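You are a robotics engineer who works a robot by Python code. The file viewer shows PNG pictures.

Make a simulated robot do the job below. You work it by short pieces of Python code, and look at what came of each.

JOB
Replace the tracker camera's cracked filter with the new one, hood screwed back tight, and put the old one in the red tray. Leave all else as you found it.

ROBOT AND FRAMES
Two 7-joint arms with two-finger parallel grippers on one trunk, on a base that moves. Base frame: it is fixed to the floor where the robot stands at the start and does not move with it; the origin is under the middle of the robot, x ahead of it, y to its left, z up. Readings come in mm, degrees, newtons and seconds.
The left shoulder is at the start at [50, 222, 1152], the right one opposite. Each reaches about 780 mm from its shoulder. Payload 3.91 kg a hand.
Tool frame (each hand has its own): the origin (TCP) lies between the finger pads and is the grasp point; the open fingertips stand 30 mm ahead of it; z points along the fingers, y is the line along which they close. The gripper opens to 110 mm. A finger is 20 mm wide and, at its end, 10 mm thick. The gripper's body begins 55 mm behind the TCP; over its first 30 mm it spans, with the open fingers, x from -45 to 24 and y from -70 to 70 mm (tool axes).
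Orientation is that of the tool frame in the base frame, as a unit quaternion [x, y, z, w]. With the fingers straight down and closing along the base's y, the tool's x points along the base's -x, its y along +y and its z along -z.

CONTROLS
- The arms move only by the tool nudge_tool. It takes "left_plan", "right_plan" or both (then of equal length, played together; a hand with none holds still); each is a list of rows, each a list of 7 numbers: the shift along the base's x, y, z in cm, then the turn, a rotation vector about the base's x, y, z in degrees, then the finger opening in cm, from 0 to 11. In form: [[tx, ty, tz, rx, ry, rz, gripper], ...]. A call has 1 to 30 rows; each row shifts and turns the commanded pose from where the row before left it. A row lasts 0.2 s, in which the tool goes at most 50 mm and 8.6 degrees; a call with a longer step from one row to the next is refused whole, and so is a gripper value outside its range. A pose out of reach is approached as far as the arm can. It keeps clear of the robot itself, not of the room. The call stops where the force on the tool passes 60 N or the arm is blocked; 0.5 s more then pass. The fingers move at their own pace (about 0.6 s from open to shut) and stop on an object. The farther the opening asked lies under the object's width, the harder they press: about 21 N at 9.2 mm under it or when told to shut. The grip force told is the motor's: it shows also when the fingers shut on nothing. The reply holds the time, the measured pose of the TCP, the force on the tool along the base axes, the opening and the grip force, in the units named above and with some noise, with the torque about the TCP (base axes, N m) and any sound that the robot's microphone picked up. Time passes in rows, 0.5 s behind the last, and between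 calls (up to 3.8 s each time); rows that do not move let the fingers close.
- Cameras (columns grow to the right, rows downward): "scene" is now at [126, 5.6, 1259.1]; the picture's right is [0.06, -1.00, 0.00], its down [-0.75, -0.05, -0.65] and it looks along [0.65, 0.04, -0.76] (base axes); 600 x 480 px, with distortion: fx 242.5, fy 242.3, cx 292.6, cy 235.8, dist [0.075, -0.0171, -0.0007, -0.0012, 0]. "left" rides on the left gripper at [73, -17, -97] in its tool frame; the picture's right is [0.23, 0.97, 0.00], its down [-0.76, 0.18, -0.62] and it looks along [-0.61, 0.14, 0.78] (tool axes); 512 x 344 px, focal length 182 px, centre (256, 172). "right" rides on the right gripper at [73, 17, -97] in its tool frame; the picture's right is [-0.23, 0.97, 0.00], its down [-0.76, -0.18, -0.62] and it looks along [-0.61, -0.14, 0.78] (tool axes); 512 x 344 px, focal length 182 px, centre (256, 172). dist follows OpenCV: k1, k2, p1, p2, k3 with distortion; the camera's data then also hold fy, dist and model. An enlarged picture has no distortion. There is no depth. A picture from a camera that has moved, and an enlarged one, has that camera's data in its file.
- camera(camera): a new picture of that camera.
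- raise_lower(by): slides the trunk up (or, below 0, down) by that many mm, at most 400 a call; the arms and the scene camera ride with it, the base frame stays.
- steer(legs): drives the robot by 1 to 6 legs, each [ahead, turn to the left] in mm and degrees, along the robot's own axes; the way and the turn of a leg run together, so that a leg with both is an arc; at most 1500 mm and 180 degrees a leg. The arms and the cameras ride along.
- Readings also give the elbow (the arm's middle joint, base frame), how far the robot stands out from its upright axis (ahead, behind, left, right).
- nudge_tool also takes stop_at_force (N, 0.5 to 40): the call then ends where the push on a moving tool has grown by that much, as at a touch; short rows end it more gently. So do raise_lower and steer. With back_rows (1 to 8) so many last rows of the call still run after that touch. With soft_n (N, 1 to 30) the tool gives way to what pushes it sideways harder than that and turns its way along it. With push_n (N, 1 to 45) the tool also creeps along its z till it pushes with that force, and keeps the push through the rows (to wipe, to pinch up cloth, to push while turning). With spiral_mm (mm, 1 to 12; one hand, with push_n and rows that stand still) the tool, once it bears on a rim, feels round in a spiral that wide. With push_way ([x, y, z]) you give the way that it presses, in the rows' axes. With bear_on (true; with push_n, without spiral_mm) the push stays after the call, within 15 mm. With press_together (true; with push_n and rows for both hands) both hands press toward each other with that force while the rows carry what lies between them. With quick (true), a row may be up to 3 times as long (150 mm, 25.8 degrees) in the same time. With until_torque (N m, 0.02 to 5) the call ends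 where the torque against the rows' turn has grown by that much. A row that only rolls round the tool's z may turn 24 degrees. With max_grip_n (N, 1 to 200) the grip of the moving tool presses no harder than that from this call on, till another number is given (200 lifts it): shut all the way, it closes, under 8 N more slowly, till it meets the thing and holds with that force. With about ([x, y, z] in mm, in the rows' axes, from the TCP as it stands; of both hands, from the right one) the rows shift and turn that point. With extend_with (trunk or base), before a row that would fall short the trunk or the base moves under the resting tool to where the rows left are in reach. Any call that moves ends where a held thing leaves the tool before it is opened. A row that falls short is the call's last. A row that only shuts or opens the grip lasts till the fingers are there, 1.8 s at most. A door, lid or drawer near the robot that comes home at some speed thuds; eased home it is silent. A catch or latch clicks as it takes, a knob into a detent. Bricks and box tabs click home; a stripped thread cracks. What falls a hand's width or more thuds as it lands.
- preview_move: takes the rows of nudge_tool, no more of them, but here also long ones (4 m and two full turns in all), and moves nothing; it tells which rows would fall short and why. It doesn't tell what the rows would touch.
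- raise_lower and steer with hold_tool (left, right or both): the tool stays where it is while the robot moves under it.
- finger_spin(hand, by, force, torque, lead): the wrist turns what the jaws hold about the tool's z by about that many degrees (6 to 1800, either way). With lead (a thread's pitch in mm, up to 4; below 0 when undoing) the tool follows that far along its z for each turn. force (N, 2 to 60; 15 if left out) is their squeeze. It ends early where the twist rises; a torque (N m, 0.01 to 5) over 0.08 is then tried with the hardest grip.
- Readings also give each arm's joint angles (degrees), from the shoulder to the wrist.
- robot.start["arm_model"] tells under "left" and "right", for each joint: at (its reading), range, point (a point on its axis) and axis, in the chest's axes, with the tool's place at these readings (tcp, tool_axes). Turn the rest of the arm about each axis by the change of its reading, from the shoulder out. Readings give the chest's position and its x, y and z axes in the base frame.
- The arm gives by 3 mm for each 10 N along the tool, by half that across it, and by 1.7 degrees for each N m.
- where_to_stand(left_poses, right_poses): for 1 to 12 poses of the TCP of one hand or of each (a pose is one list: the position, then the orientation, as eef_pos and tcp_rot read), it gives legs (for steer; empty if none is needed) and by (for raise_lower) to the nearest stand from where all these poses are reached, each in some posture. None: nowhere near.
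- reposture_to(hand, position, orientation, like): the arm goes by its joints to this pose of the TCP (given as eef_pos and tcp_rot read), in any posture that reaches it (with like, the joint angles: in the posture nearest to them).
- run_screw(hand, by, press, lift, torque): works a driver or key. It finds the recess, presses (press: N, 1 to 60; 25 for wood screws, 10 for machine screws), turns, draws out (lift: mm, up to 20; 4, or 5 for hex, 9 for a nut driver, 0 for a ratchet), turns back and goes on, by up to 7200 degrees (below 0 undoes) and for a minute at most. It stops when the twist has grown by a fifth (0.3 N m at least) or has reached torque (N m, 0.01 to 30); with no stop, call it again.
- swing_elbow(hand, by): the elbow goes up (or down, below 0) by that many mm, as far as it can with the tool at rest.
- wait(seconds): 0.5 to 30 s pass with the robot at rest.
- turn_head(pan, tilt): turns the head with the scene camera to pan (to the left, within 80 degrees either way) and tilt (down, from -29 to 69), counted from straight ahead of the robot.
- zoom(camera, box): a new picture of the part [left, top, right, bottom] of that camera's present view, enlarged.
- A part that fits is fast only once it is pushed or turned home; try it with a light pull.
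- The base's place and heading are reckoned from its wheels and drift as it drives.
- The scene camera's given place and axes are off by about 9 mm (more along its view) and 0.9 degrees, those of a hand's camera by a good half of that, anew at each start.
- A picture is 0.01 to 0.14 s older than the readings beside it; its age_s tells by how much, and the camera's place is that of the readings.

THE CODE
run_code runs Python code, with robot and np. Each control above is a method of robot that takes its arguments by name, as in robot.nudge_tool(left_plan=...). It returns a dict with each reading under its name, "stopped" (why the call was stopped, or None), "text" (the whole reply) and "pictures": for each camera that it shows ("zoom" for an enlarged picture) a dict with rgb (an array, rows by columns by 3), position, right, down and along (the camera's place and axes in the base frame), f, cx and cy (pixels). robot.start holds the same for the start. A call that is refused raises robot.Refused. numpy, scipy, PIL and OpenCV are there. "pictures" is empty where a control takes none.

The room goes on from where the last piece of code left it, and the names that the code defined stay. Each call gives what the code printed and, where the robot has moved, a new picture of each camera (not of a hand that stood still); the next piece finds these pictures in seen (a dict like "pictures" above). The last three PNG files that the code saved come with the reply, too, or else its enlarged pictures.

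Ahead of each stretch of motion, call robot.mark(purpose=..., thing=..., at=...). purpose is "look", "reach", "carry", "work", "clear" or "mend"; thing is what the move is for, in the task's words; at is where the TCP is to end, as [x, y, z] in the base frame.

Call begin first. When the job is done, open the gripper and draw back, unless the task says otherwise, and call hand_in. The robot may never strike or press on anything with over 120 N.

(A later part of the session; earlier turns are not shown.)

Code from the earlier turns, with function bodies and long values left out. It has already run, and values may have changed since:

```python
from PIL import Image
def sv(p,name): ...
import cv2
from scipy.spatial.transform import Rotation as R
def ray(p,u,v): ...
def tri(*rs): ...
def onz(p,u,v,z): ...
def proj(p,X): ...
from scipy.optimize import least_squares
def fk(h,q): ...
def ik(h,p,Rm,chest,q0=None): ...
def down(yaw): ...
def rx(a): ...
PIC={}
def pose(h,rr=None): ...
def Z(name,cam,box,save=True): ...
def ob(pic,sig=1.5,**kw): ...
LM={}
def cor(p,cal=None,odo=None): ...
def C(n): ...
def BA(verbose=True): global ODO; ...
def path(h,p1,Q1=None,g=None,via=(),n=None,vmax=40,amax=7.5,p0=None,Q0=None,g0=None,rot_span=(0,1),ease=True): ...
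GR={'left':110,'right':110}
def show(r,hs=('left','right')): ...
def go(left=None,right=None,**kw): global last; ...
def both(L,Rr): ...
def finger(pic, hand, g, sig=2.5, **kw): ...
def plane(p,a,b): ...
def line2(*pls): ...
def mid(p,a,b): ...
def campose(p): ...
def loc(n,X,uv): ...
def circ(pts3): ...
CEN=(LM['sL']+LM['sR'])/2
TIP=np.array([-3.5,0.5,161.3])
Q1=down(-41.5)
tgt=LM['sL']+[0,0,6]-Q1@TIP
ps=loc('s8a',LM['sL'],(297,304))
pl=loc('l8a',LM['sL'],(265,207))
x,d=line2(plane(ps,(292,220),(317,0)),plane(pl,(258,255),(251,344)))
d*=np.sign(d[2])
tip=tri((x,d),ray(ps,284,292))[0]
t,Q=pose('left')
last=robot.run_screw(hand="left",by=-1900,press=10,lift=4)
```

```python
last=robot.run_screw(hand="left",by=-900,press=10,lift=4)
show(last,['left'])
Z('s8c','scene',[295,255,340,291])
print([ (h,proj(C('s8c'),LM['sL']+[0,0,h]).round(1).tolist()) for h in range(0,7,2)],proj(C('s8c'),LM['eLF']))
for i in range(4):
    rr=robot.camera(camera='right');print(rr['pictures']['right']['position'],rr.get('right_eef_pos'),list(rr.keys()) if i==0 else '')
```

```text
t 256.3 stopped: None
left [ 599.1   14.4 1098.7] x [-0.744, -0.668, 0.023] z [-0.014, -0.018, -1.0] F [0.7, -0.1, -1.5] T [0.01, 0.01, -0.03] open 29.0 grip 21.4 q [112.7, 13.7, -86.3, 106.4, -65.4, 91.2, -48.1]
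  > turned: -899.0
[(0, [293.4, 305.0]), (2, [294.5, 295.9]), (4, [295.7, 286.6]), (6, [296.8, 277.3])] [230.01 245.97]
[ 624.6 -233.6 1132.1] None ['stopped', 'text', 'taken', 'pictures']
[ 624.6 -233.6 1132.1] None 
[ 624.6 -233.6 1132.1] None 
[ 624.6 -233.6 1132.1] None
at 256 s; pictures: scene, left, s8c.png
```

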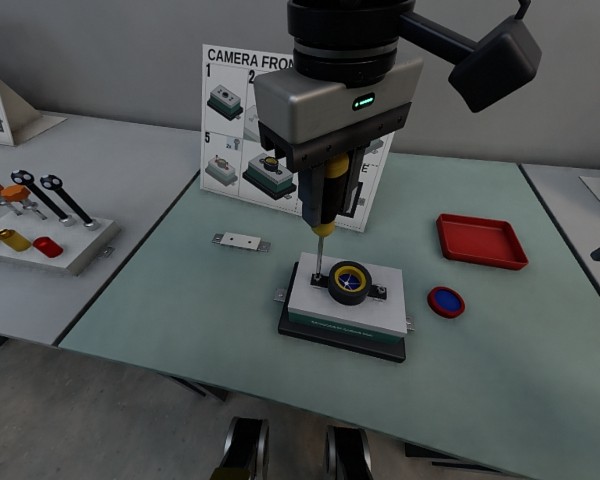

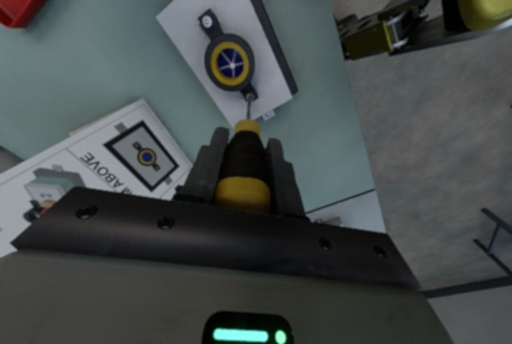

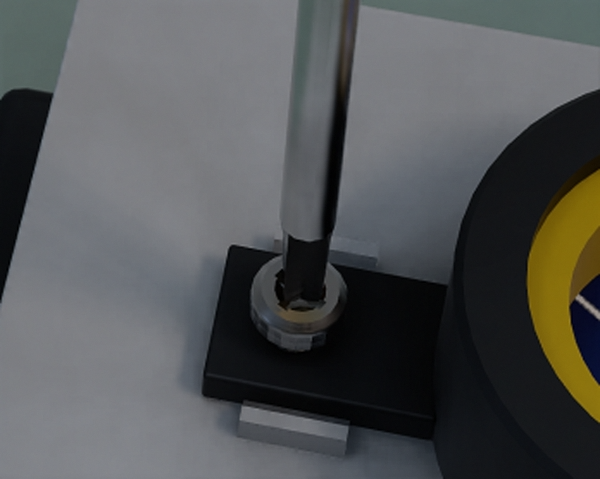

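```python
for n in ('l2a','l4a','l5a','l6a','l8a'): print(n,PIC[n]['position'],PIC[n]['L'][0])
MT={}
for h,k in (('left','L'),('right','R')):
    U={}
    for n,p in PIC.items():
        if p['cam']==h and k in p: U[tuple(p[k][0])]=p
    p=dict(robot.camera(camera=h)['pictures'][h]);p[k]=pose(h);U[0]=p
    p=dict(robot.start['pictures'][h]);p[k]=pose(h,robot.start);U[1]=p
    ts=np.array([p[k][1].T@(p['position']-p[k][0]) for p in U.values()])
    Rs=R.from_matrix([p[k][1].T@np.c_[p['right'],p['down'],p['along']] for p in U.values()])
    print(h,ts.mean(0),ts.std(0),np.degrees((Rs*Rs.mean().inv()).magnitude()));print(Rs.mean().as_matrix().T.round(4).tolist())
    MT[h]=(ts.mean(0),Rs.mean().as_matrix())
```

```text
l2a [ 567.   115.2 1270.3] [ 640.4   59.3 1191.6]
l4a [ 567.2  115.2 1270.3] [ 640.6   59.4 1191.5]
l5a [ 519.6  -92.4 1204.3] [ 592.7  -75.7 1107.4]
l6a [ 514.7  -98.3 1194.3] [ 588.8  -79.6 1098.5]
l8a [ 665.8  -22.3 1198.9] [ 599.3   14.3 1101.3]
left [ 73.28 -17.01 -96.69] [0.59 0.86 0.87] [0.09 0.09 0.08 0.13 0.1  0.1  0.19 0.16]
[[0.2268, 0.9739, 0.0005], [-0.762, 0.1777, -0.6228], [-0.6066, 0.1408, 0.7824]]
right [ 72.97  16.91 -97.21] [0.61 0.11 0.81] [0.15 0.06 0.09 0.19 0.11]
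[[-0.2282, 0.9736, -0.0008], [-0.7611, -0.1789, -0.6234], [-0.6071, -0.1417, 0.7819]]
at 256 s; pictures: none, as the robot has not moved
```

```python
_pose=pose
def pose2(h):
    t,Q=_pose(h);p=robot.camera(camera=h)['pictures'][h]
    Q2=np.c_[p['right'],p['down'],p['along']]@MT[h][1].T
    Qm=R.from_matrix([Q,Q2]).mean().as_matrix()
    t2=p['position']-Qm@np.array([73.1,-17 if h=='left' else 17,-97.])
    return (t+t2)/2,Qm
def P2(h,p1,Q1=None,**kw):
    t,Q=pose2(h);return path(h,p1,Q if Q1 is None else Q1,p0=t,Q0=Q,**kw)
def pad(lp,rp):
    n=max(len(lp),len(rp))
    return lp+[[0]*6+[lp[-1][6]]]*(n-len(lp)),rp+[[0]*6+[rp[-1][6]]]*(n-len(rp))
e=LM['sL']-LM['sR'];YAW=np.degrees(np.arctan2(e[1],e[0]));print(YAW)
t,Q=pose('left');LPARK=np.array([590,320,1130.])
lp=[[0,0,.8,0,0,0,0]]+path('left',LPARK,down(180),p0=t+[0,0,8],via=[t+[0,5,35]],rot_span=(.15,1))
PR=LM['sR']+[0,0,42]
rp=[[0]*6+[4.5]]*2+P2('right',PR,down(YAW),g=20,via=[[PR[0],PR[1]-3,1020]])
lp,rp=pad(lp,rp)
print(robot.preview_move(left_plan=lp,right_plan=rp)['text'])
robot.mark(purpose="reach",thing="right hood screw",at=(LM['sR']+[0,0,28]).tolist())
go(lp,rp)
Z('s9a','scene',[355,255,415,303]);Z('r9a','right',[220,100,310,160]);print(pose2('right')[0],PR)
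```

```text
85.328779759963
every row is in reach
t 259.0 stopped: None
left [ 589.6  318.5 1131.2] x [-1.0, 0.002, 0.002] z [-0.002, 0.0, -1.0] F [0.6, 0.1, -0.9] T [-0.02, 0.04, -0.02] open 29.0 grip 21.0 q [110.8, 68.9, -78.2, 119.2, -66.7, 112.9, -128.2]
right [593.2 -76.8 976.2] x [0.081, 0.997, 0.001] z [-0.001, 0.001, -1.0] F [-0.6, -0.4, 0.2] T [0.03, 0.0, -0.03] open 20.5 grip 0.1 q [90.3, 39.8, -87.6, 131.4, -88.0, 91.8, 10.3]
  > left joints allow a turn about the tool's z of: [40.0, -300.0]
  > right joints allow a turn about the tool's z of: [160.0, -180.0]
[593.33 -77.21 976.36] [591.78 -77.66 975.88]
at 259 s; pictures: scene, right, left, s9a.png, r9a.png
```

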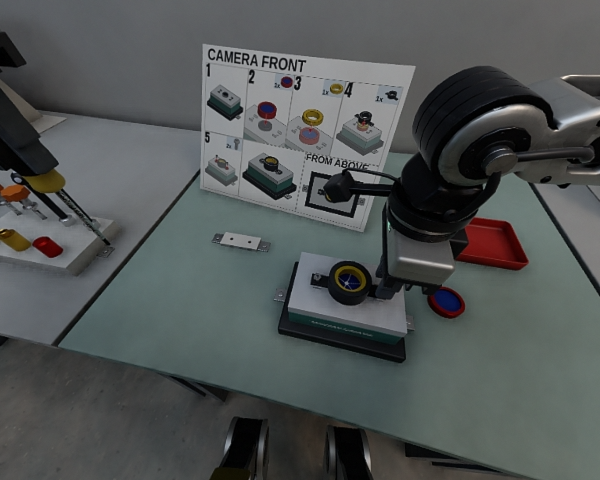

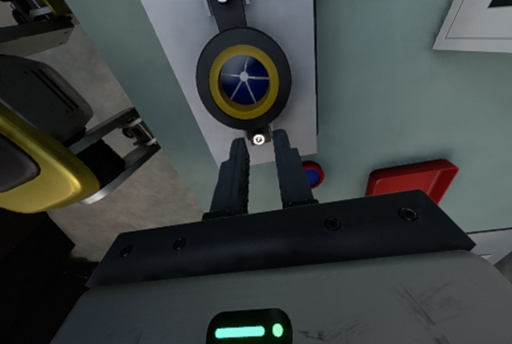

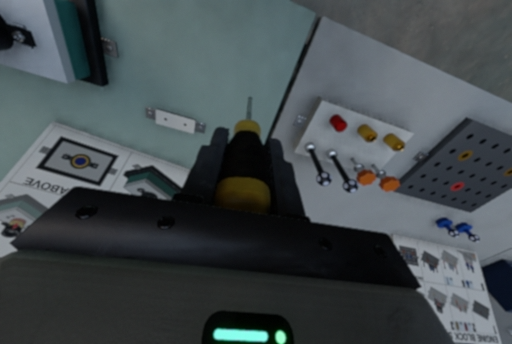

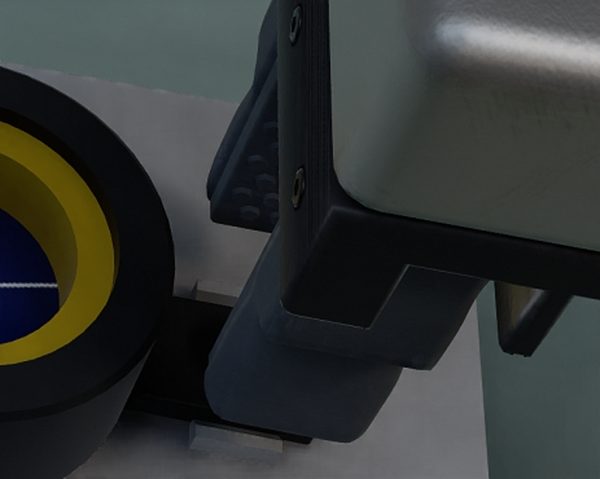

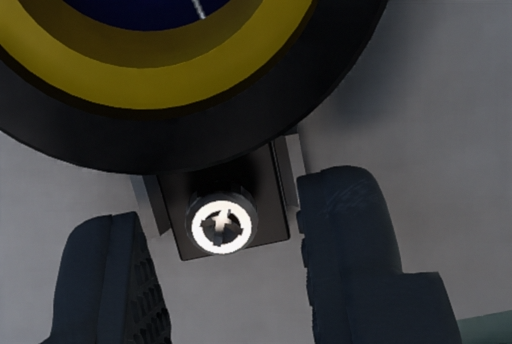

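```python
def TC(n):
    p=dict(PIC[n]);h=p['cam'];M=MT[h][1]
    p.update(position=np.array([73.1,-17 if h=='left' else 17,-97.]),right=M[:,0],down=M[:,1],along=M[:,2]);return cor(p)
p=TC('r9a');print([proj(p,X).round(0) for X in ([9.45,-10.9,29.9],[9.6,10.9,29.9],[-9.4,-10.9,29.9])])
t,Q=pose2('right')
for z in (936,937.2,938.4): print('screw',onz(p,220.5,227,t[2]-z))
a=onz(p,181,261,t[2]-930);b=onz(p,290,238,t[2]-930);print(a,b,np.linalg.norm(a-b),Q.T@(LM['eRN']-t),Q.T@(LM['eRF']-t))
print('scene finger',proj(C('s9a'),t+Q@[9.6,10.9,30]),proj(C('s9a'),LM['pFR']))
Z('r9b','right',[150,0,400,168]);Z('l9b','left',[135,90,225,150])
```

```text
[array([139., 214.]), array([296., 180.]), array([173., 326.])]
screw [-0.69 -1.57 40.36]
screw [-0.03 -1.44 39.16]
screw [ 0.62 -1.31 37.96]
[-8.49 -9.67 46.36] [-8.33  7.97 46.36] 17.649349794217823 [ -9.43 -10.33  46.51] [-9.41  7.34 46.44]
scene finger [210.53 219.69] [461.98 143.26]
at 259 s; pictures: r9b.png, l9b.png
```

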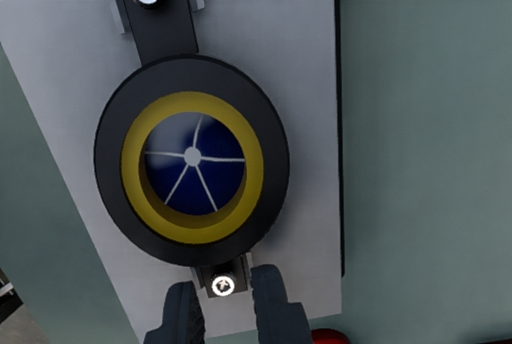

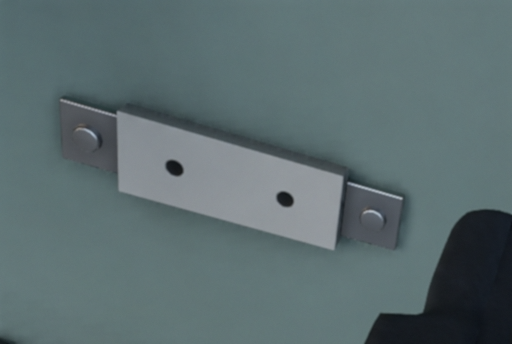

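```python
def rel(h,v,n=1,g=None,rot=(0,0,0)):
    g=GR[h] if g is None else g
    return [[*(float(a)/10/n for a in v),*(float(a)/n for a in rot),g/10] for _ in range(n)]
t,Q=pose2('right');v=Q@[0,-1.4,14.3]
robot.mark(purpose="reach",thing="right hood screw",at=(t+v).tolist())
go(right=rel('right',v,2)+[[0]*7])
GSR=pose2('right');print(GSR[0])
Z('r10a','right',[220,100,310,160])
if 6<last['right_opening']<11:
    robot.mark(purpose="carry",thing="right hood screw",at=(t+v+[0,0,14]).tolist())
    go(right=rel('right',[0,0,14],3),stop_at_force=7)
    Z('r10b','right',[220,100,310,160])
```

```text
t 260.2 stopped: None
right [591.4 -77.1 963.7] x [0.081, 0.997, 0.0] z [0.0, 0.0, -1.0] F [0.9, 0.5, 0.6] T [0.0, -0.06, 0.01] open 9.6 grip 21.1 q [88.7, 39.7, -89.0, 131.7, -90.6, 90.8, 10.7]
  > right joints allow a turn about the tool's z of: [160.0, -180.0]
[590.99 -76.89 963.61]
t 261.2 stopped: None
right [590.9 -75.9 975. ] x [0.081, 0.997, 0.001] z [-0.001, 0.001, -1.0] F [0.1, 0.3, 0.8] T [-0.01, -0.01, 0.01] open 9.6 grip 20.8 q [90.0, 39.7, -87.5, 131.6, -88.2, 91.8, 10.6]
  > right joints allow a turn about the tool's z of: [160.0, -180.0]
at 261 s; pictures: scene, right, r10a.png, r10b.png
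```

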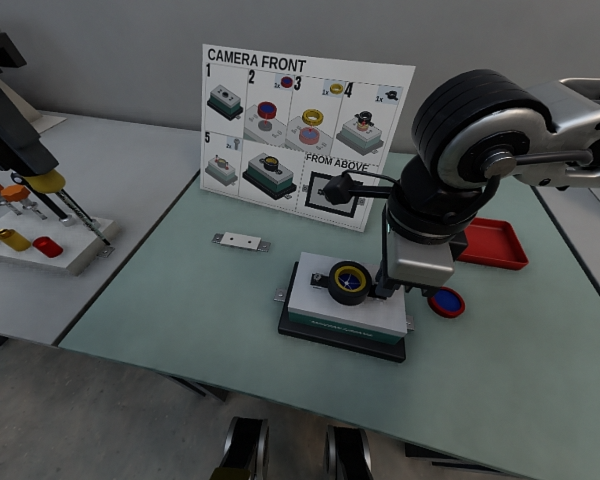

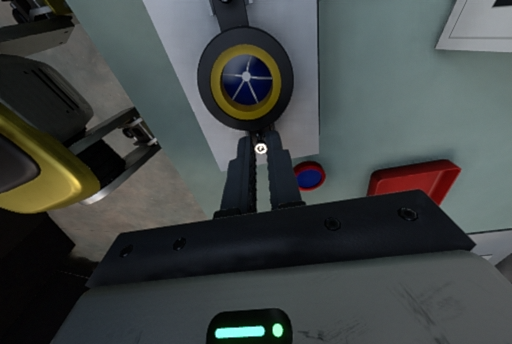

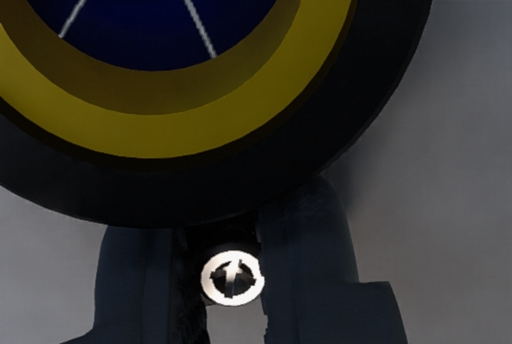

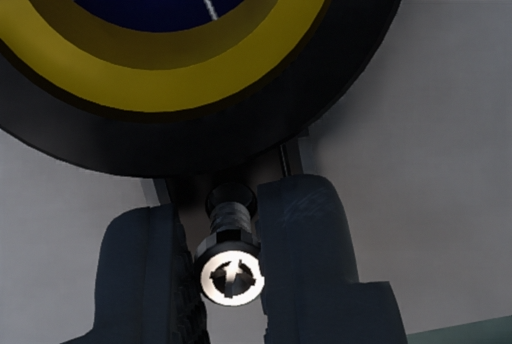

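```python
t,Q=pose2('right');tg=LM['hR']+[0,0,49]
rp=P2('right',tg,down(YAW),via=[t+[0,0,62],[tg[0],tg[1],1015]])
print(robot.preview_move(right_plan=rp)['text'])
robot.mark(purpose="carry",thing="right hood screw to the holder",at=(LM['hR']+[0,0,34]).tolist())
go(right=rp)
Z('s11a','scene',[215,205,285,261]);Z('r11a','right',[220,100,310,160]);Z('l11a','left',[135,90,225,150]);print(pose2('right')[0],tg)
```

```text
every row is in reach
t 264.0 stopped: None
right [711.9 160.6 907.9] x [0.081, 0.997, -0.006] z [-0.0, -0.006, -1.0] F [-0.4, -0.2, 0.1] T [0.03, 0.01, 0.01] open 9.6 grip 21.9 q [85.0, -10.5, -95.0, 62.7, -92.6, 84.3, -7.8]
  > right joints allow a turn about the tool's z of: [180.0, -160.0]
[711.28 160.07 908.03] [711.02 159.72 908.11]
at 264 s; pictures: scene, right, s11a.png, r11a.png, l11a.png
```

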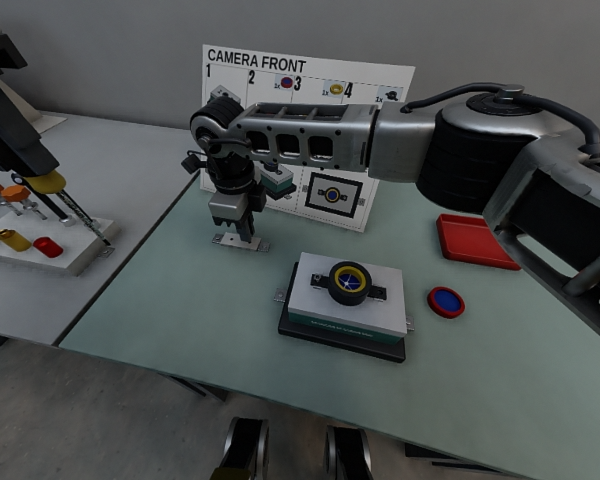

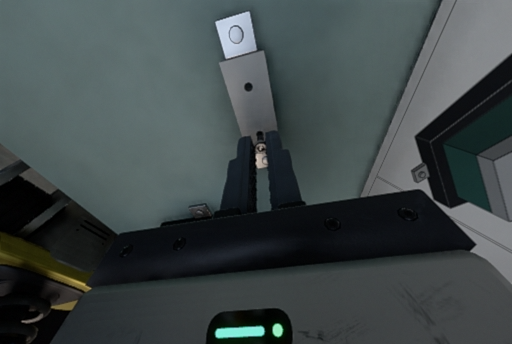

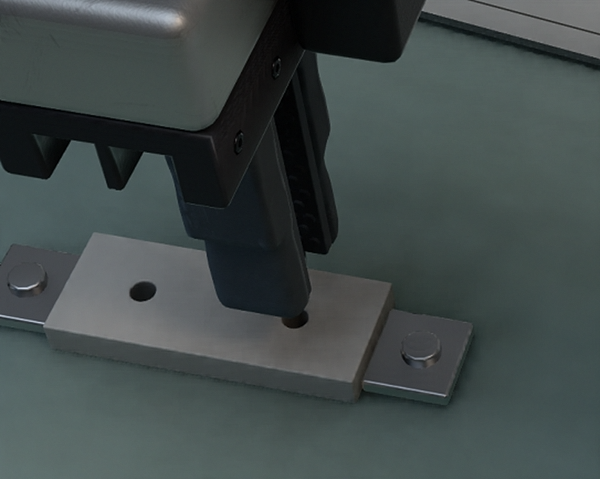

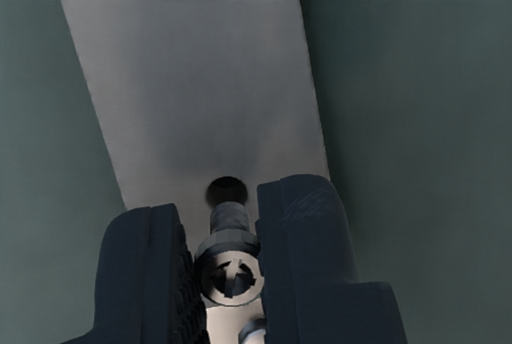

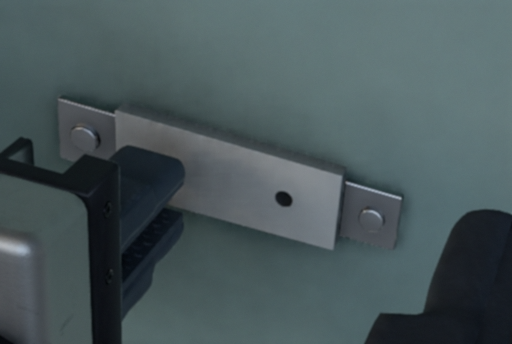

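```python
p=TC('r11a')
for z in (25,26,27): print('head',onz(p,233,277,z))
for z in (39,41,43): print('tip edge',onz(p,229,201,z)-[2.4,0,0])
for z in (48,49,50): print('hole',onz(p,226.5,193,z))
print('ear hole',onz(p,231,200,46.6))
def crop(n,box,k=4,gain=1,name='crop.png'):
    a=PIC[n]['rgb'][box[1]:box[3],box[0]:box[2]].astype(float)
    a=(255*(a/255)**(1/gain)).astype(np.uint8)
    Image.fromarray(cv2.resize(a,None,fx=k,fy=k,interpolation=cv2.INTER_CUBIC)).save(name)
crop('r11a',[170,160,300,320],4,1.8,'c1.png');crop('r10b',[170,160,300,320],4,2.2,'c2.png')
Z('r11b','right',[180,45,330,146])
```

```text
head [-0.24  0.07 25.  ]
head [-0.85 -0.03 26.  ]
head [-1.46 -0.14 27.  ]
tip edge [ 1.52  0.7  39.  ]
tip edge [ 0.49  0.51 41.  ]
tip edge [-0.54  0.33 43.  ]
hole [ 0.69 -0.22 48.  ]
hole [ 0.18 -0.31 49.  ]
hole [-0.32 -0.4  50.  ]
ear hole [ 0.09  0.33 46.6 ]
at 264 s; pictures: c1.png, c2.png, r11b.png
```

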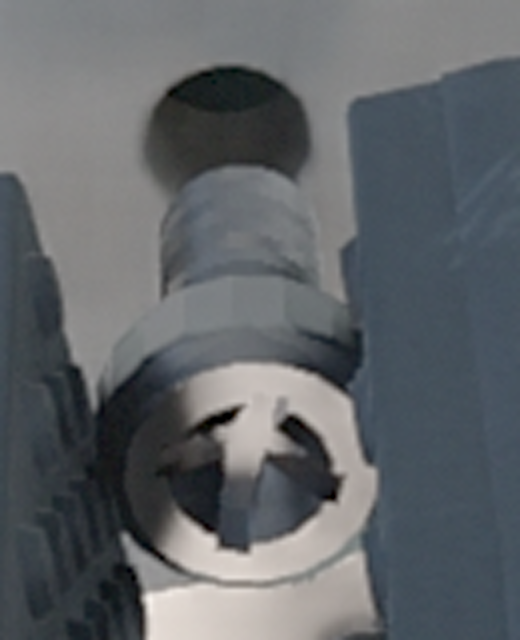

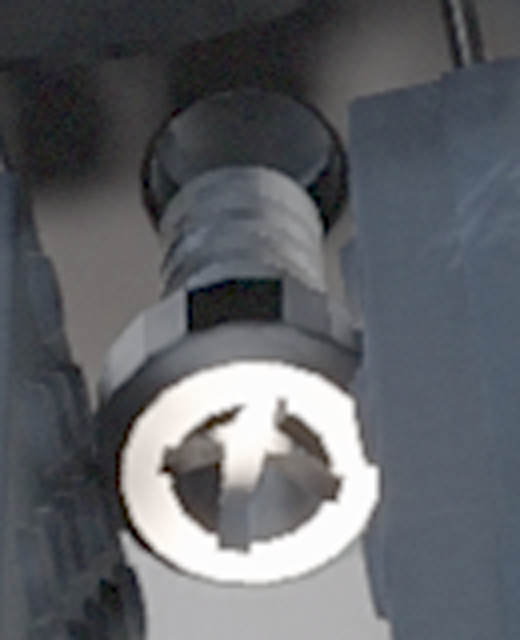

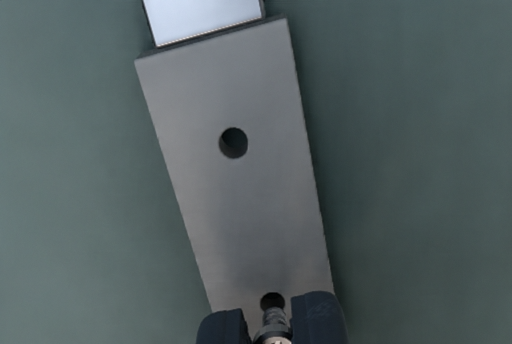

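```python
t,Q=pose2('right')
go(right=rel('right',Q@[0.2,-0.7,4])+rel('right',[0,0,-12.5],4),stop_at_force=3)
t1,_=pose2('right');print(t1,t1-t)
Z('r12a','right',[220,100,310,160],False);crop('r12a',[150,160,320,340],3,1.8,'c1.png')
```

```text
t 265.2 stopped: stopped in row 4 (right hand): the force on the tool changed by as much as was asked; the commanded pose now lies on the row's line, as far along as the tool got
right [710.2 158.6 902.1] x [0.081, 0.997, -0.006] z [-0.0, -0.006, -1.0] F [-0.6, 0.2, 0.3] T [0.01, -0.03, -0.03] open 9.6 grip 21.0 q [84.4, -10.2, -95.4, 63.0, -92.9, 83.8, -7.7]
  > right joints allow a turn about the tool's z of: [180.0, -160.0]
  > stopped in row 4 (right hand): the force on the tool changed by as much as was asked; the commanded pose now lies on the row's line, as far along as the tool got
[710.52 158.67 902.59] [-0.75 -1.4  -5.44]
at 265 s; pictures: scene, right, c1.png
```

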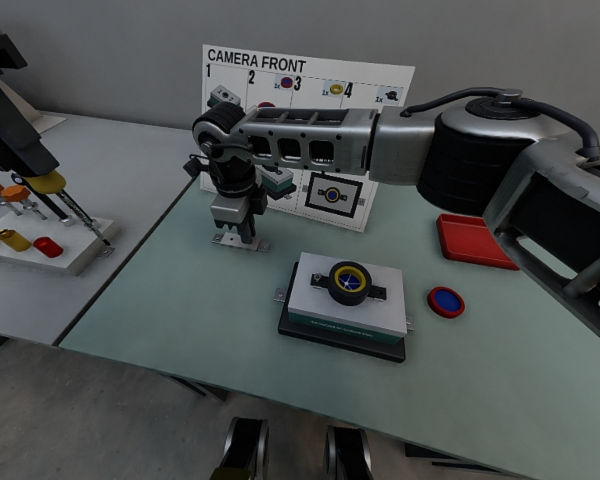

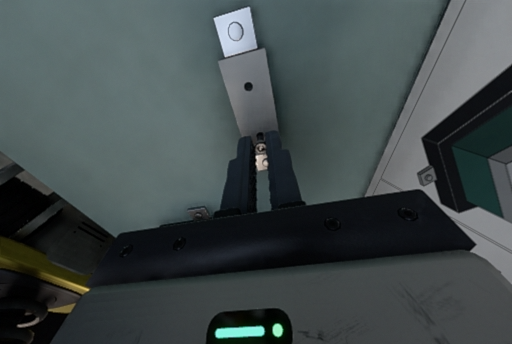

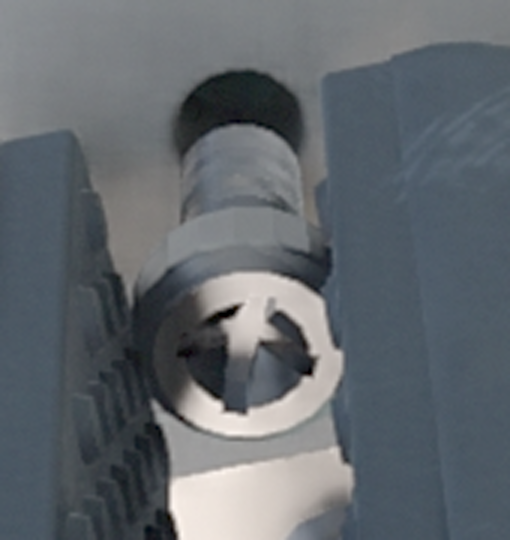

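```python
p=TC('r12a')
for z in (42.5,43.5,44.5): print('hole',onz(p,230,201,z))
Z('r12b','right',[180,45,330,146]);Z('s12a','scene',[225,220,270,256])
def depth2(n,a,b,dist):
    p=TC(n);A=onz(p,*a,50);B=onz(p,*b,50);k=dist/np.linalg.norm(A-B);o=p['position'];return o+(A-o)*k,o+(B-o)*k
def conv(n0,uv,n1):
    o,d=ray(PIC[n0],*uv);return proj(PIC[n1],o+100*d)
print(depth2('r11b',(233.3,143),conv('r11a',(227,194),'r11b'),40))
print(last['chest position'])
```

```text
hole [ 2.08  0.52 42.5 ]
hole [ 1.56  0.43 43.5 ]
hole [ 1.05  0.34 44.5 ]
(array([39.46, -0.56, 50.08]), array([-0.54, -0.39, 50.08]))
[281.6, 10.7, 1155.0]
at 265 s; pictures: r12b.png, s12a.png
```

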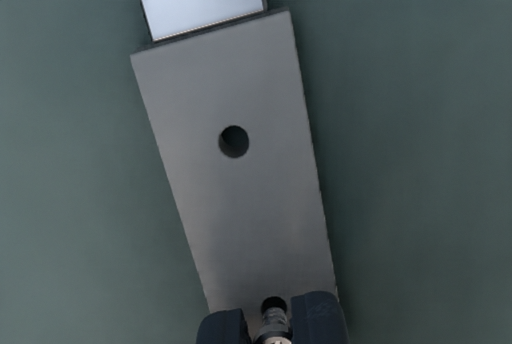

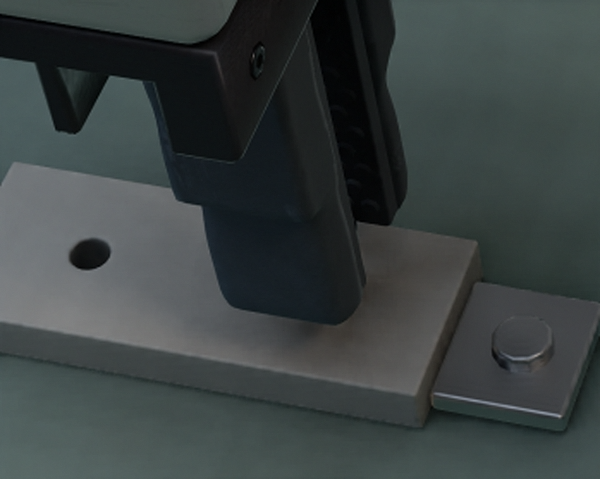

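```python
def locate(Q,obs,t0):
    # TCP position from landmarks seen in hand pictures; orientation known
    def f(t): return np.concatenate([(proj(TC(n),Q.T@((LM[l] if isinstance(l,str) else l)-t))-uv)*600/PIC[n]['f'] for n,l,uv in obs])
    s=least_squares(f,t0);return s.x,np.abs(s.fun).max()
t,Q=pose2('right')
a=locate(Q,[('r11b','bNL',(135,60)),('r11b','bFL',(287,18)),('r11b','hL',(233.3,143)),('r11a','hR',(227,194))],t)
b=locate(Q,[('r12b','bNL',(130,56)),('r12b','bFL',(289,11)),('r12b','hL',(234,141.5)),('r12a','hR',(230,201.5))],t)
print(a,Q.T@(LM['hR']-a[0]));print(b,Q.T@(LM['hR']-b[0]))
```

```text
(array([711.51, 160.23, 908.61]), np.float64(1.186110638750706)) [-0.3  -0.42 49.5 ]
(array([710.82, 158.75, 903.05]), np.float64(0.8181837271265555)) [ 1.21  0.14 43.93]
at 265 s; pictures: none, as the robot has not moved
```

```python
t,Q=pose2('right')
robot.mark(purpose="mend",thing="right hood screw to the holder",at=(LM['hR']+[0,0,34]).tolist())
go(right=rel('right',Q@[1.6,0,0])+rel('right',[0,0,-10.5],4),stop_at_force=3)
t1,_=pose2('right');print(t1,t1-t)
Z('r13a','right',[220,100,310,160],False);crop('r13a',[150,160,320,340],3,1.8,'c1.png');Z('r13b','right',[180,45,330,146])
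```

```text
t 266.4 stopped: stopped in row 3 (right hand): the force on the tool changed by as much as was asked; the commanded pose now lies on the row's line, as far along as the tool got
right [711.3 159.7 903. ] x [0.081, 0.997, -0.006] z [-0.0, -0.006, -1.0] F [0.8, -0.2, 0.4] T [-0.02, 0.01, 0.01] open 9.6 grip 21.4 q [84.4, -10.3, -95.4, 62.8, -92.9, 83.8, -7.7]
  > right joints allow a turn about the tool's z of: [180.0, -160.0]
  > stopped in row 3 (right hand): the force on the tool changed by as much as was asked; the commanded pose now lies on the row's line, as far along as the tool got
[711.11 159.47 902.61] [0.58 0.81 0.02]
at 266 s; pictures: scene, c1.png, r13b.png
```

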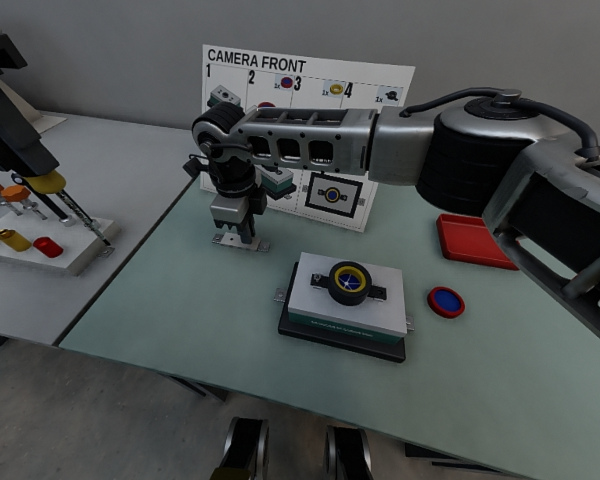

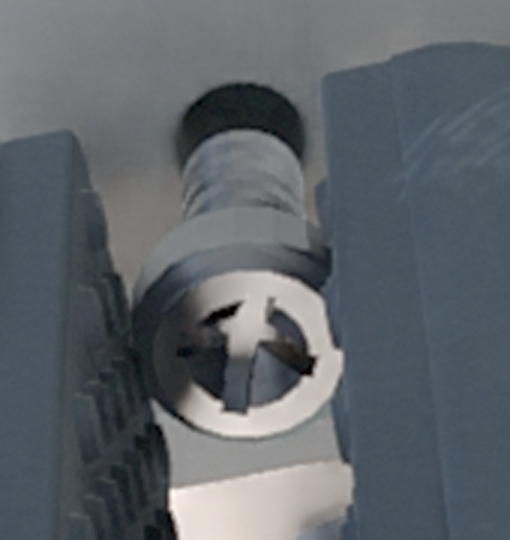

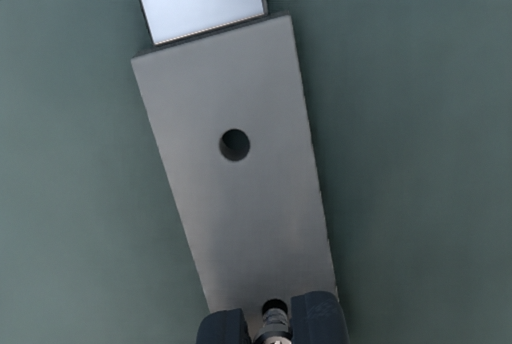

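```python
t,Q=pose2('right')
go(right=rel('right',Q@[0.5,0,-1.0])+rel('right',Q@[1.2,0,0]))
t1,_=pose2('right');print(t1,t1-t)
Z('r14a','right',[220,100,310,160],False);crop('r14a',[150,160,320,340],3,1.8,'c1.png');Z('r14b','right',[180,45,330,146])
```

```text
t 267.0 stopped: None
right [709.8 162.1 902.7] x [0.081, 0.997, -0.006] z [-0.0, -0.006, -1.0] F [-0.1, 0.2, 0.0] T [0.0, 0.0, -0.01] open 9.6 grip 21.2 q [84.4, -10.8, -95.4, 62.5, -92.9, 83.9, -7.6]
  > right joints allow a turn about the tool's z of: [180.0, -160.0]
[709.61 161.38 902.48] [-1.5   1.91 -0.13]
at 267 s; pictures: scene, c1.png, r14b.png
```

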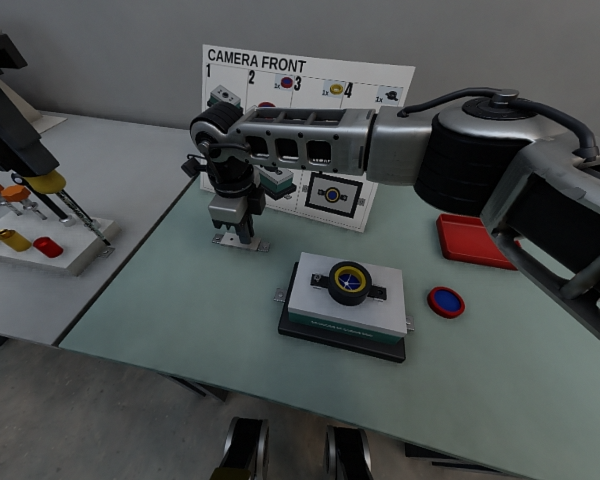

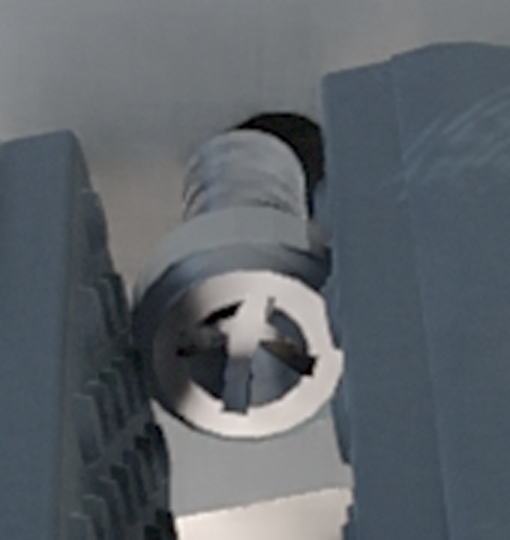

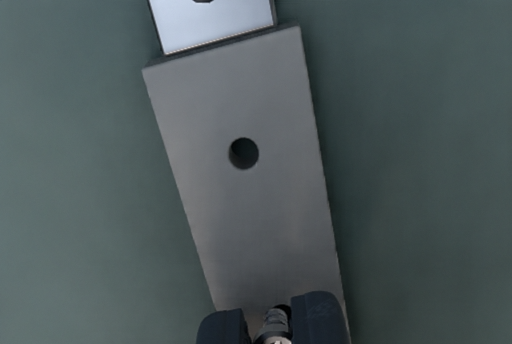

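```python
t,Q=pose2('right')
go(right=rel('right',Q@[0.3,1.3,0]))
t1,_=pose2('right');print(t1,t1-t)
Z('r15a','right',[220,100,310,160],False);crop('r15a',[150,160,320,340],3,1.8,'c1.png')
go(right=rel('right',[0,0,0],2),push_n=4,spiral_mm=2.5)
t1,_=pose2('right');print(t1,t1-t)
Z('r15b','right',[220,100,310,160],False);crop('r15b',[150,160,320,340],3,1.8,'c2.png');Z('s15a','scene',[225,220,270,256])
```

```text
t 267.5 stopped: None
right [711.8 162.9 903.3] x [0.081, 0.997, -0.006] z [-0.0, -0.006, -1.0] F [-0.6, -0.2, -0.7] T [-0.02, 0.02, -0.01] open 9.6 grip 21.0 q [84.5, -11.2, -95.3, 61.6, -92.7, 84.0, -8.1]
  > right joints allow a turn about the tool's z of: [180.0, -160.0]
[711.77 162.51 903.84] [2.15 1.13 1.36]
t 272.5 stopped: stopped in row 2 (right hand): it sank and bears again, or is held from two sides; the commanded pose is now the measured one
right [712.3 159.3 893.2] x [0.081, 0.997, -0.006] z [-0.0, -0.006, -1.0] F [-0.6, 1.2, 0.4] T [-0.02, 0.02, -0.02] open 9.6 grip 20.8 q [83.6, -10.7, -96.1, 61.9, -93.4, 83.0, -8.2]
  > right joints allow a turn about the tool's z of: [180.0, -160.0]
  > the right tool went since the first touch: [0.6, -3.3, -9.0]
  > stopped in row 2 (right hand): it sank and bears again, or is held from two sides; the commanded pose is now the measured one
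[712.05 159.8  893.5 ] [ 2.44 -1.58 -8.98]
at 272 s; pictures: scene, right, c1.png, c2.png, s15a.png
```

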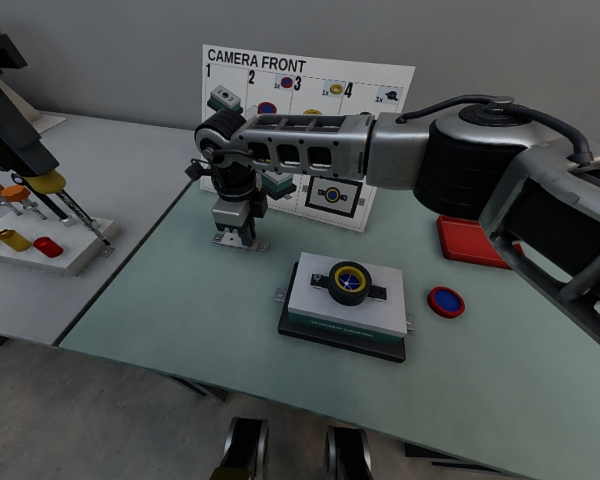

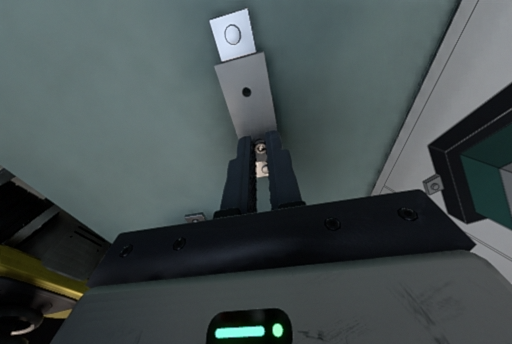

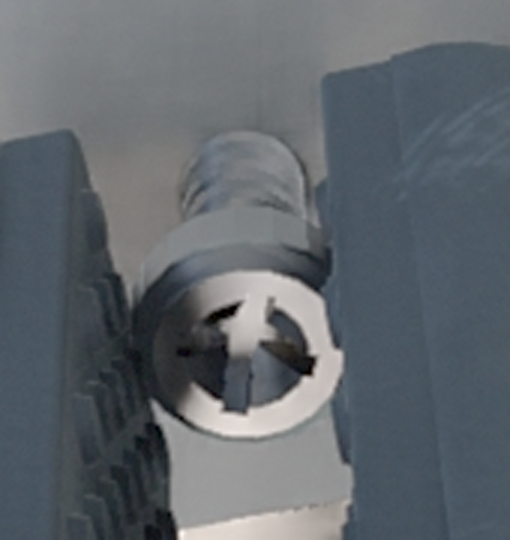

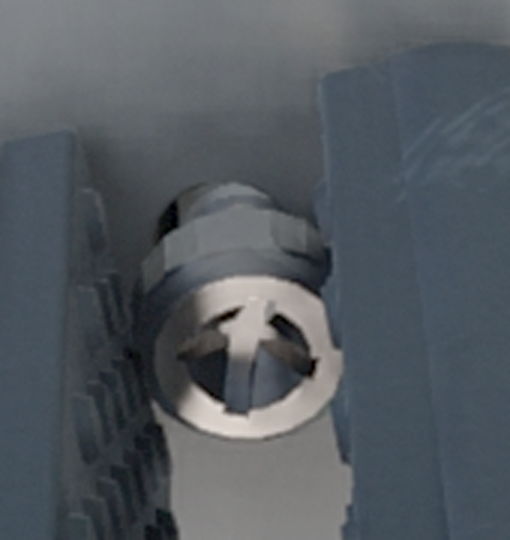

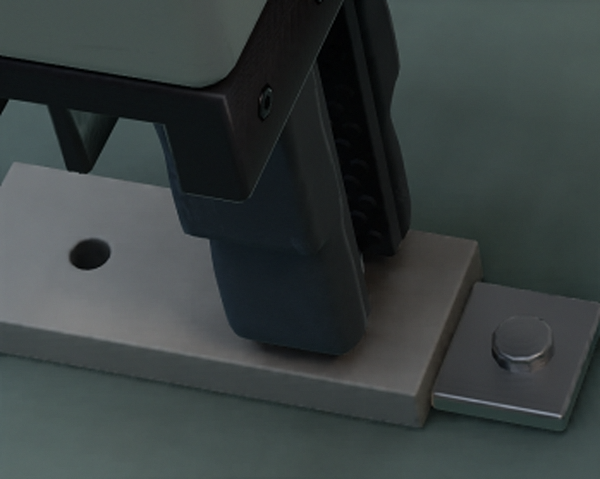

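```python
t,Q=pose2('right');HOLD_R=t.copy()
robot.mark(purpose="clear",thing="right hood screw",at=t.tolist())
go(right=[[0]*6+[2.0]])
PR=LM['sL']+[0,0,40]
robot.mark(purpose="reach",thing="left hood screw",at=(LM['sL']+[0,0,28]).tolist())
go(right=P2('right',PR,down(YAW),via=[[t[0],t[1],1000],[PR[0]+2,PR[1]+4,1005]]))
Z('r16a','right',[220,100,310,160]);Z('s16a','scene',[215,220,275,268]);print(pose2('right')[0],PR)
```

```text
t 273.1 stopped: None
right [712.4 159.2 893.1] x [0.081, 0.997, -0.006] z [-0.0, -0.006, -1.0] F [1.2, -0.4, 0.3] T [-0.02, -0.03, -0.01] open 19.6 grip 0.0 q [83.5, -10.6, -96.1, 61.9, -93.4, 83.0, -8.2]
  > right joints allow a turn about the tool's z of: [180.0, -160.0]
t 275.2 stopped: None
right [599.4  16.4 973.1] x [0.081, 0.997, -0.006] z [-0.0, -0.006, -1.0] F [-0.3, -0.5, 0.2] T [-0.02, 0.03, 0.03] open 19.6 grip 0.0 q [91.4, 19.8, -89.7, 118.0, -88.5, 90.3, 16.8]
  > right joints allow a turn about the tool's z of: [150.0, -180.0]
[599.07  15.71 973.2 ] [599.31  14.53 973.9 ]
at 275 s; pictures: scene, right, r16a.png, s16a.png
```

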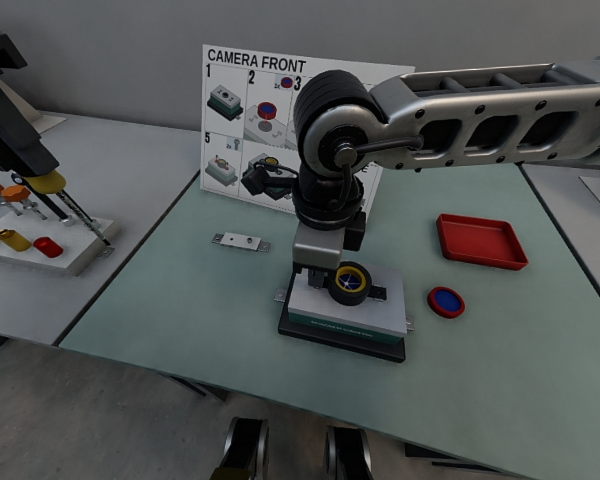

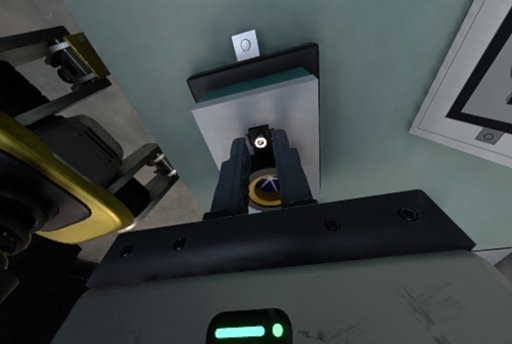

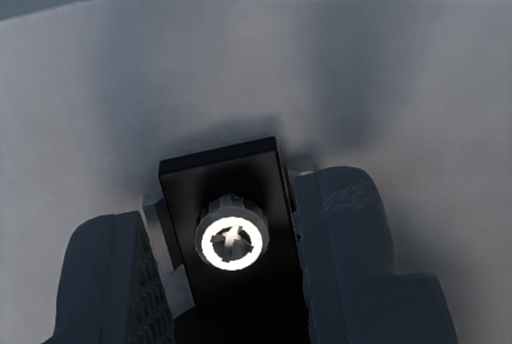

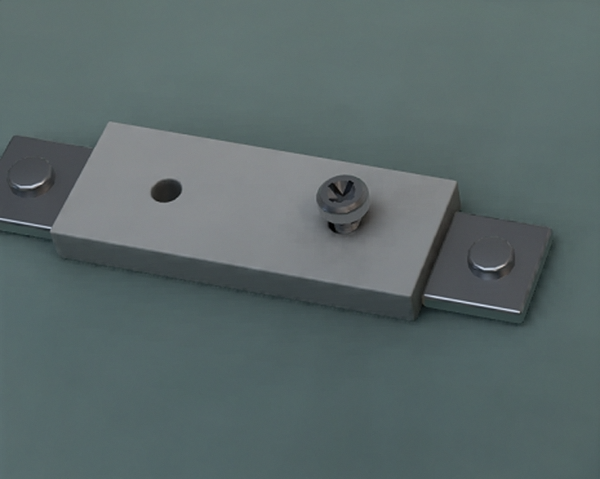

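```python
t,Q=pose2('right');s=onz(TC('r16a'),232,243.5,t[2]-937.2);print(s)
print('parked head',tri((LM['hR'],np.array([0,0,1.])),ray(C('s16a'),342.5,192)))
v=Q@(s-[0,0,25.3])
go(right=rel('right',v,2)+[[0]*7])
GSL=pose2('right');print(GSL[0])
if 6<last['right_opening']<11:
    robot.mark(purpose="carry",thing="left hood screw",at=(t+v+[0,0,12]).tolist())
    go(right=rel('right',[0,0,12],3),stop_at_force=7)
    Z('r17a','right',[220,100,310,160])
```

```text
[-1.34 -0.06 36.  ]
parked head (array([711.26, 159.18, 868.67]), [0.6, 0.6])
t 276.5 stopped: None
right [598.9  14.2 963.7] x [0.081, 0.997, -0.006] z [-0.0, -0.006, -1.0] F [-1.5, -0.1, 0.7] T [-0.03, 0.04, 0.01] open 9.6 grip 20.3 q [90.4, 20.1, -90.7, 118.0, -89.8, 89.6, 16.6]
  > right joints allow a turn about the tool's z of: [150.0, -180.0]
[599.34  14.25 963.95]
t 277.5 stopped: None
right [598.9  13.6 974. ] x [0.081, 0.997, -0.004] z [0.001, -0.004, -1.0] F [-0.4, 0.8, -0.1] T [0.02, -0.02, -0.02] open 9.6 grip 21.5 q [91.5, 20.2, -89.4, 118.4, -88.2, 90.5, 16.8]
  > right joints allow a turn about the tool's z of: [150.0, -180.0]
at 278 s; pictures: scene, right, r17a.png
```

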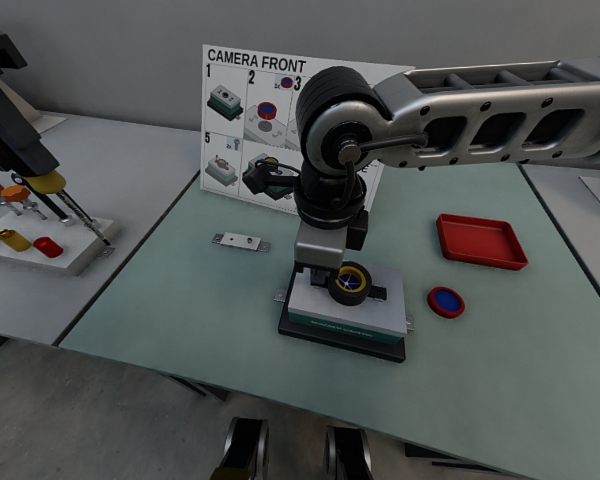

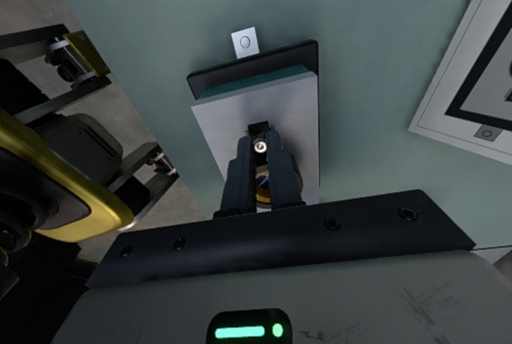

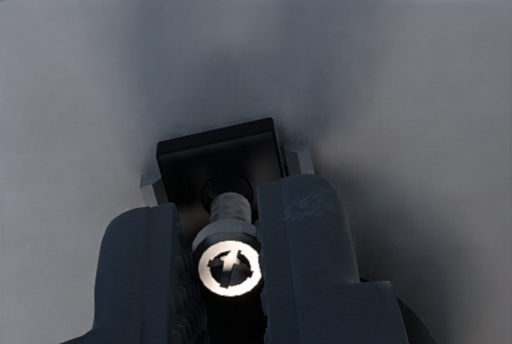

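```python
p=TC('r17a');print(onz(p,230.5,268.5,26.5),onz(p,229,191,44.5)-[2.5,0,0])
t,Q=pose2('right');tg=LM['hL']+[0.2,-0.4,49]
rp=P2('right',tg,down(YAW),via=[t+[0,0,22],[tg[0],tg[1],975]])
print(robot.preview_move(right_plan=rp)['text'])
robot.mark(purpose="carry",thing="left hood screw to the holder",at=(LM['hL']+[0,0,35]).tolist())
go(right=rp)
Z('r18a','right',[220,100,310,160]);print(pose2('right')[0],tg)
```

```text
[ 0.26 -0.14 26.5 ] [ 0.2   0.54 44.5 ]
every row is in reach
t 279.8 stopped: None
right [714.3 197.5 907.6] x [0.081, 0.997, 0.0] z [0.003, -0.0, -1.0] F [0.1, -0.1, 0.0] T [0.02, -0.01, 0.0] open 9.6 grip 20.9 q [84.4, -19.5, -94.7, 49.2, -92.3, 84.4, -12.2]
  > right joints allow a turn about the tool's z of: [180.0, -160.0]
[714.36 197.29 907.63] [714.56 199.21 908.11]
at 280 s; pictures: scene, right, r18a.png
```

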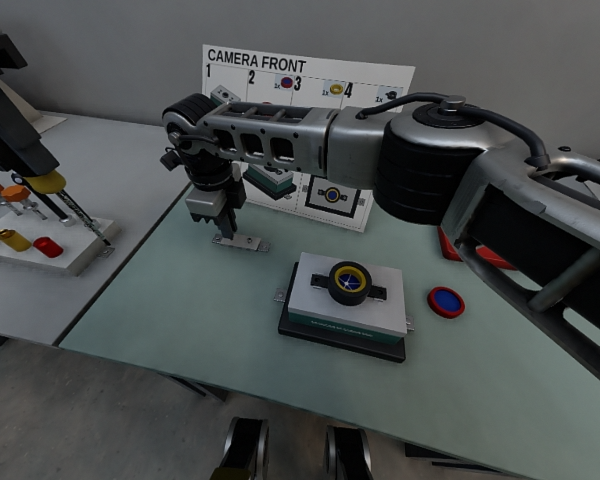

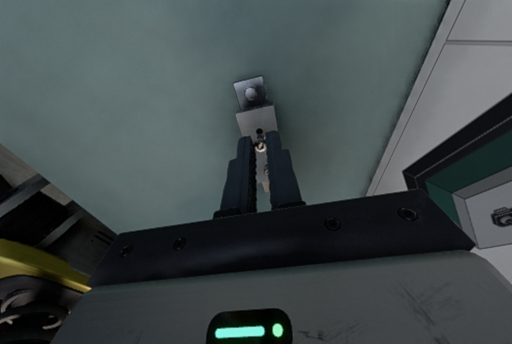

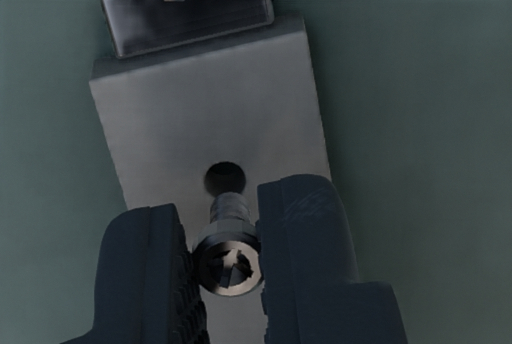

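```python
t,Q=pose2('right')
a=locate(Q,[('r18a','bNL',(88,81)),('r18a','bFL',(306,30)),('r18a','hL',(224.5,179.5))],t);h=Q.T@(LM['hL']-a[0]);print(a,h)
go(right=rel('right',Q@(h-[0.2,0.4,46.5])))
Z('r19a','right',[220,100,310,160],False);crop('r19a',[150,140,320,320],3,1.8,'c1.png')
go(right=rel('right',[0,0,0],2),push_n=4,spiral_mm=2.5)
t1,_=pose2('right');print(t1,t1-t)
Z('r19b','right',[220,100,310,160],False);crop('r19b',[150,140,320,320],3,1.8,'c2.png')
```

```text
(array([714.16, 197.11, 907.83]), np.float64(0.6420702598510433)) [ 2.5  -0.1  48.72]
t 280.3 stopped: None
right [713.3 201.2 905.5] x [0.081, 0.997, 0.0] z [0.003, -0.0, -1.0] F [-0.1, -0.8, -0.3] T [-0.01, -0.03, 0.03] open 9.6 grip 21.0 q [84.1, -20.4, -94.8, 47.9, -92.3, 84.2, -12.7]
  > right joints allow a turn about the tool's z of: [180.0, -160.0]
t 284.2 stopped: stopped in row 2 (right hand): it sank and bears again, or is held from two sides; the commanded pose is now the measured one
right [714.2 200.2 893.5] x [0.081, 0.997, -0.001] z [0.001, -0.001, -1.0] F [0.7, -1.4, -0.1] T [-0.01, -0.02, -0.06] open 9.6 grip 20.6 q [82.8, -20.6, -95.7, 47.2, -92.9, 83.1, -13.0]
  > right joints allow a turn about the tool's z of: [180.0, -150.0]
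  > the right tool went since the first touch: [0.5, -0.6, -8.9]
  > stopped in row 2 (right hand): it sank and bears again, or is held from two sides; the commanded pose is now the measured one
[714.24 199.81 893.67] [ -0.12   2.52 -13.96]
at 284 s; pictures: scene, right, c1.png, c2.png
```

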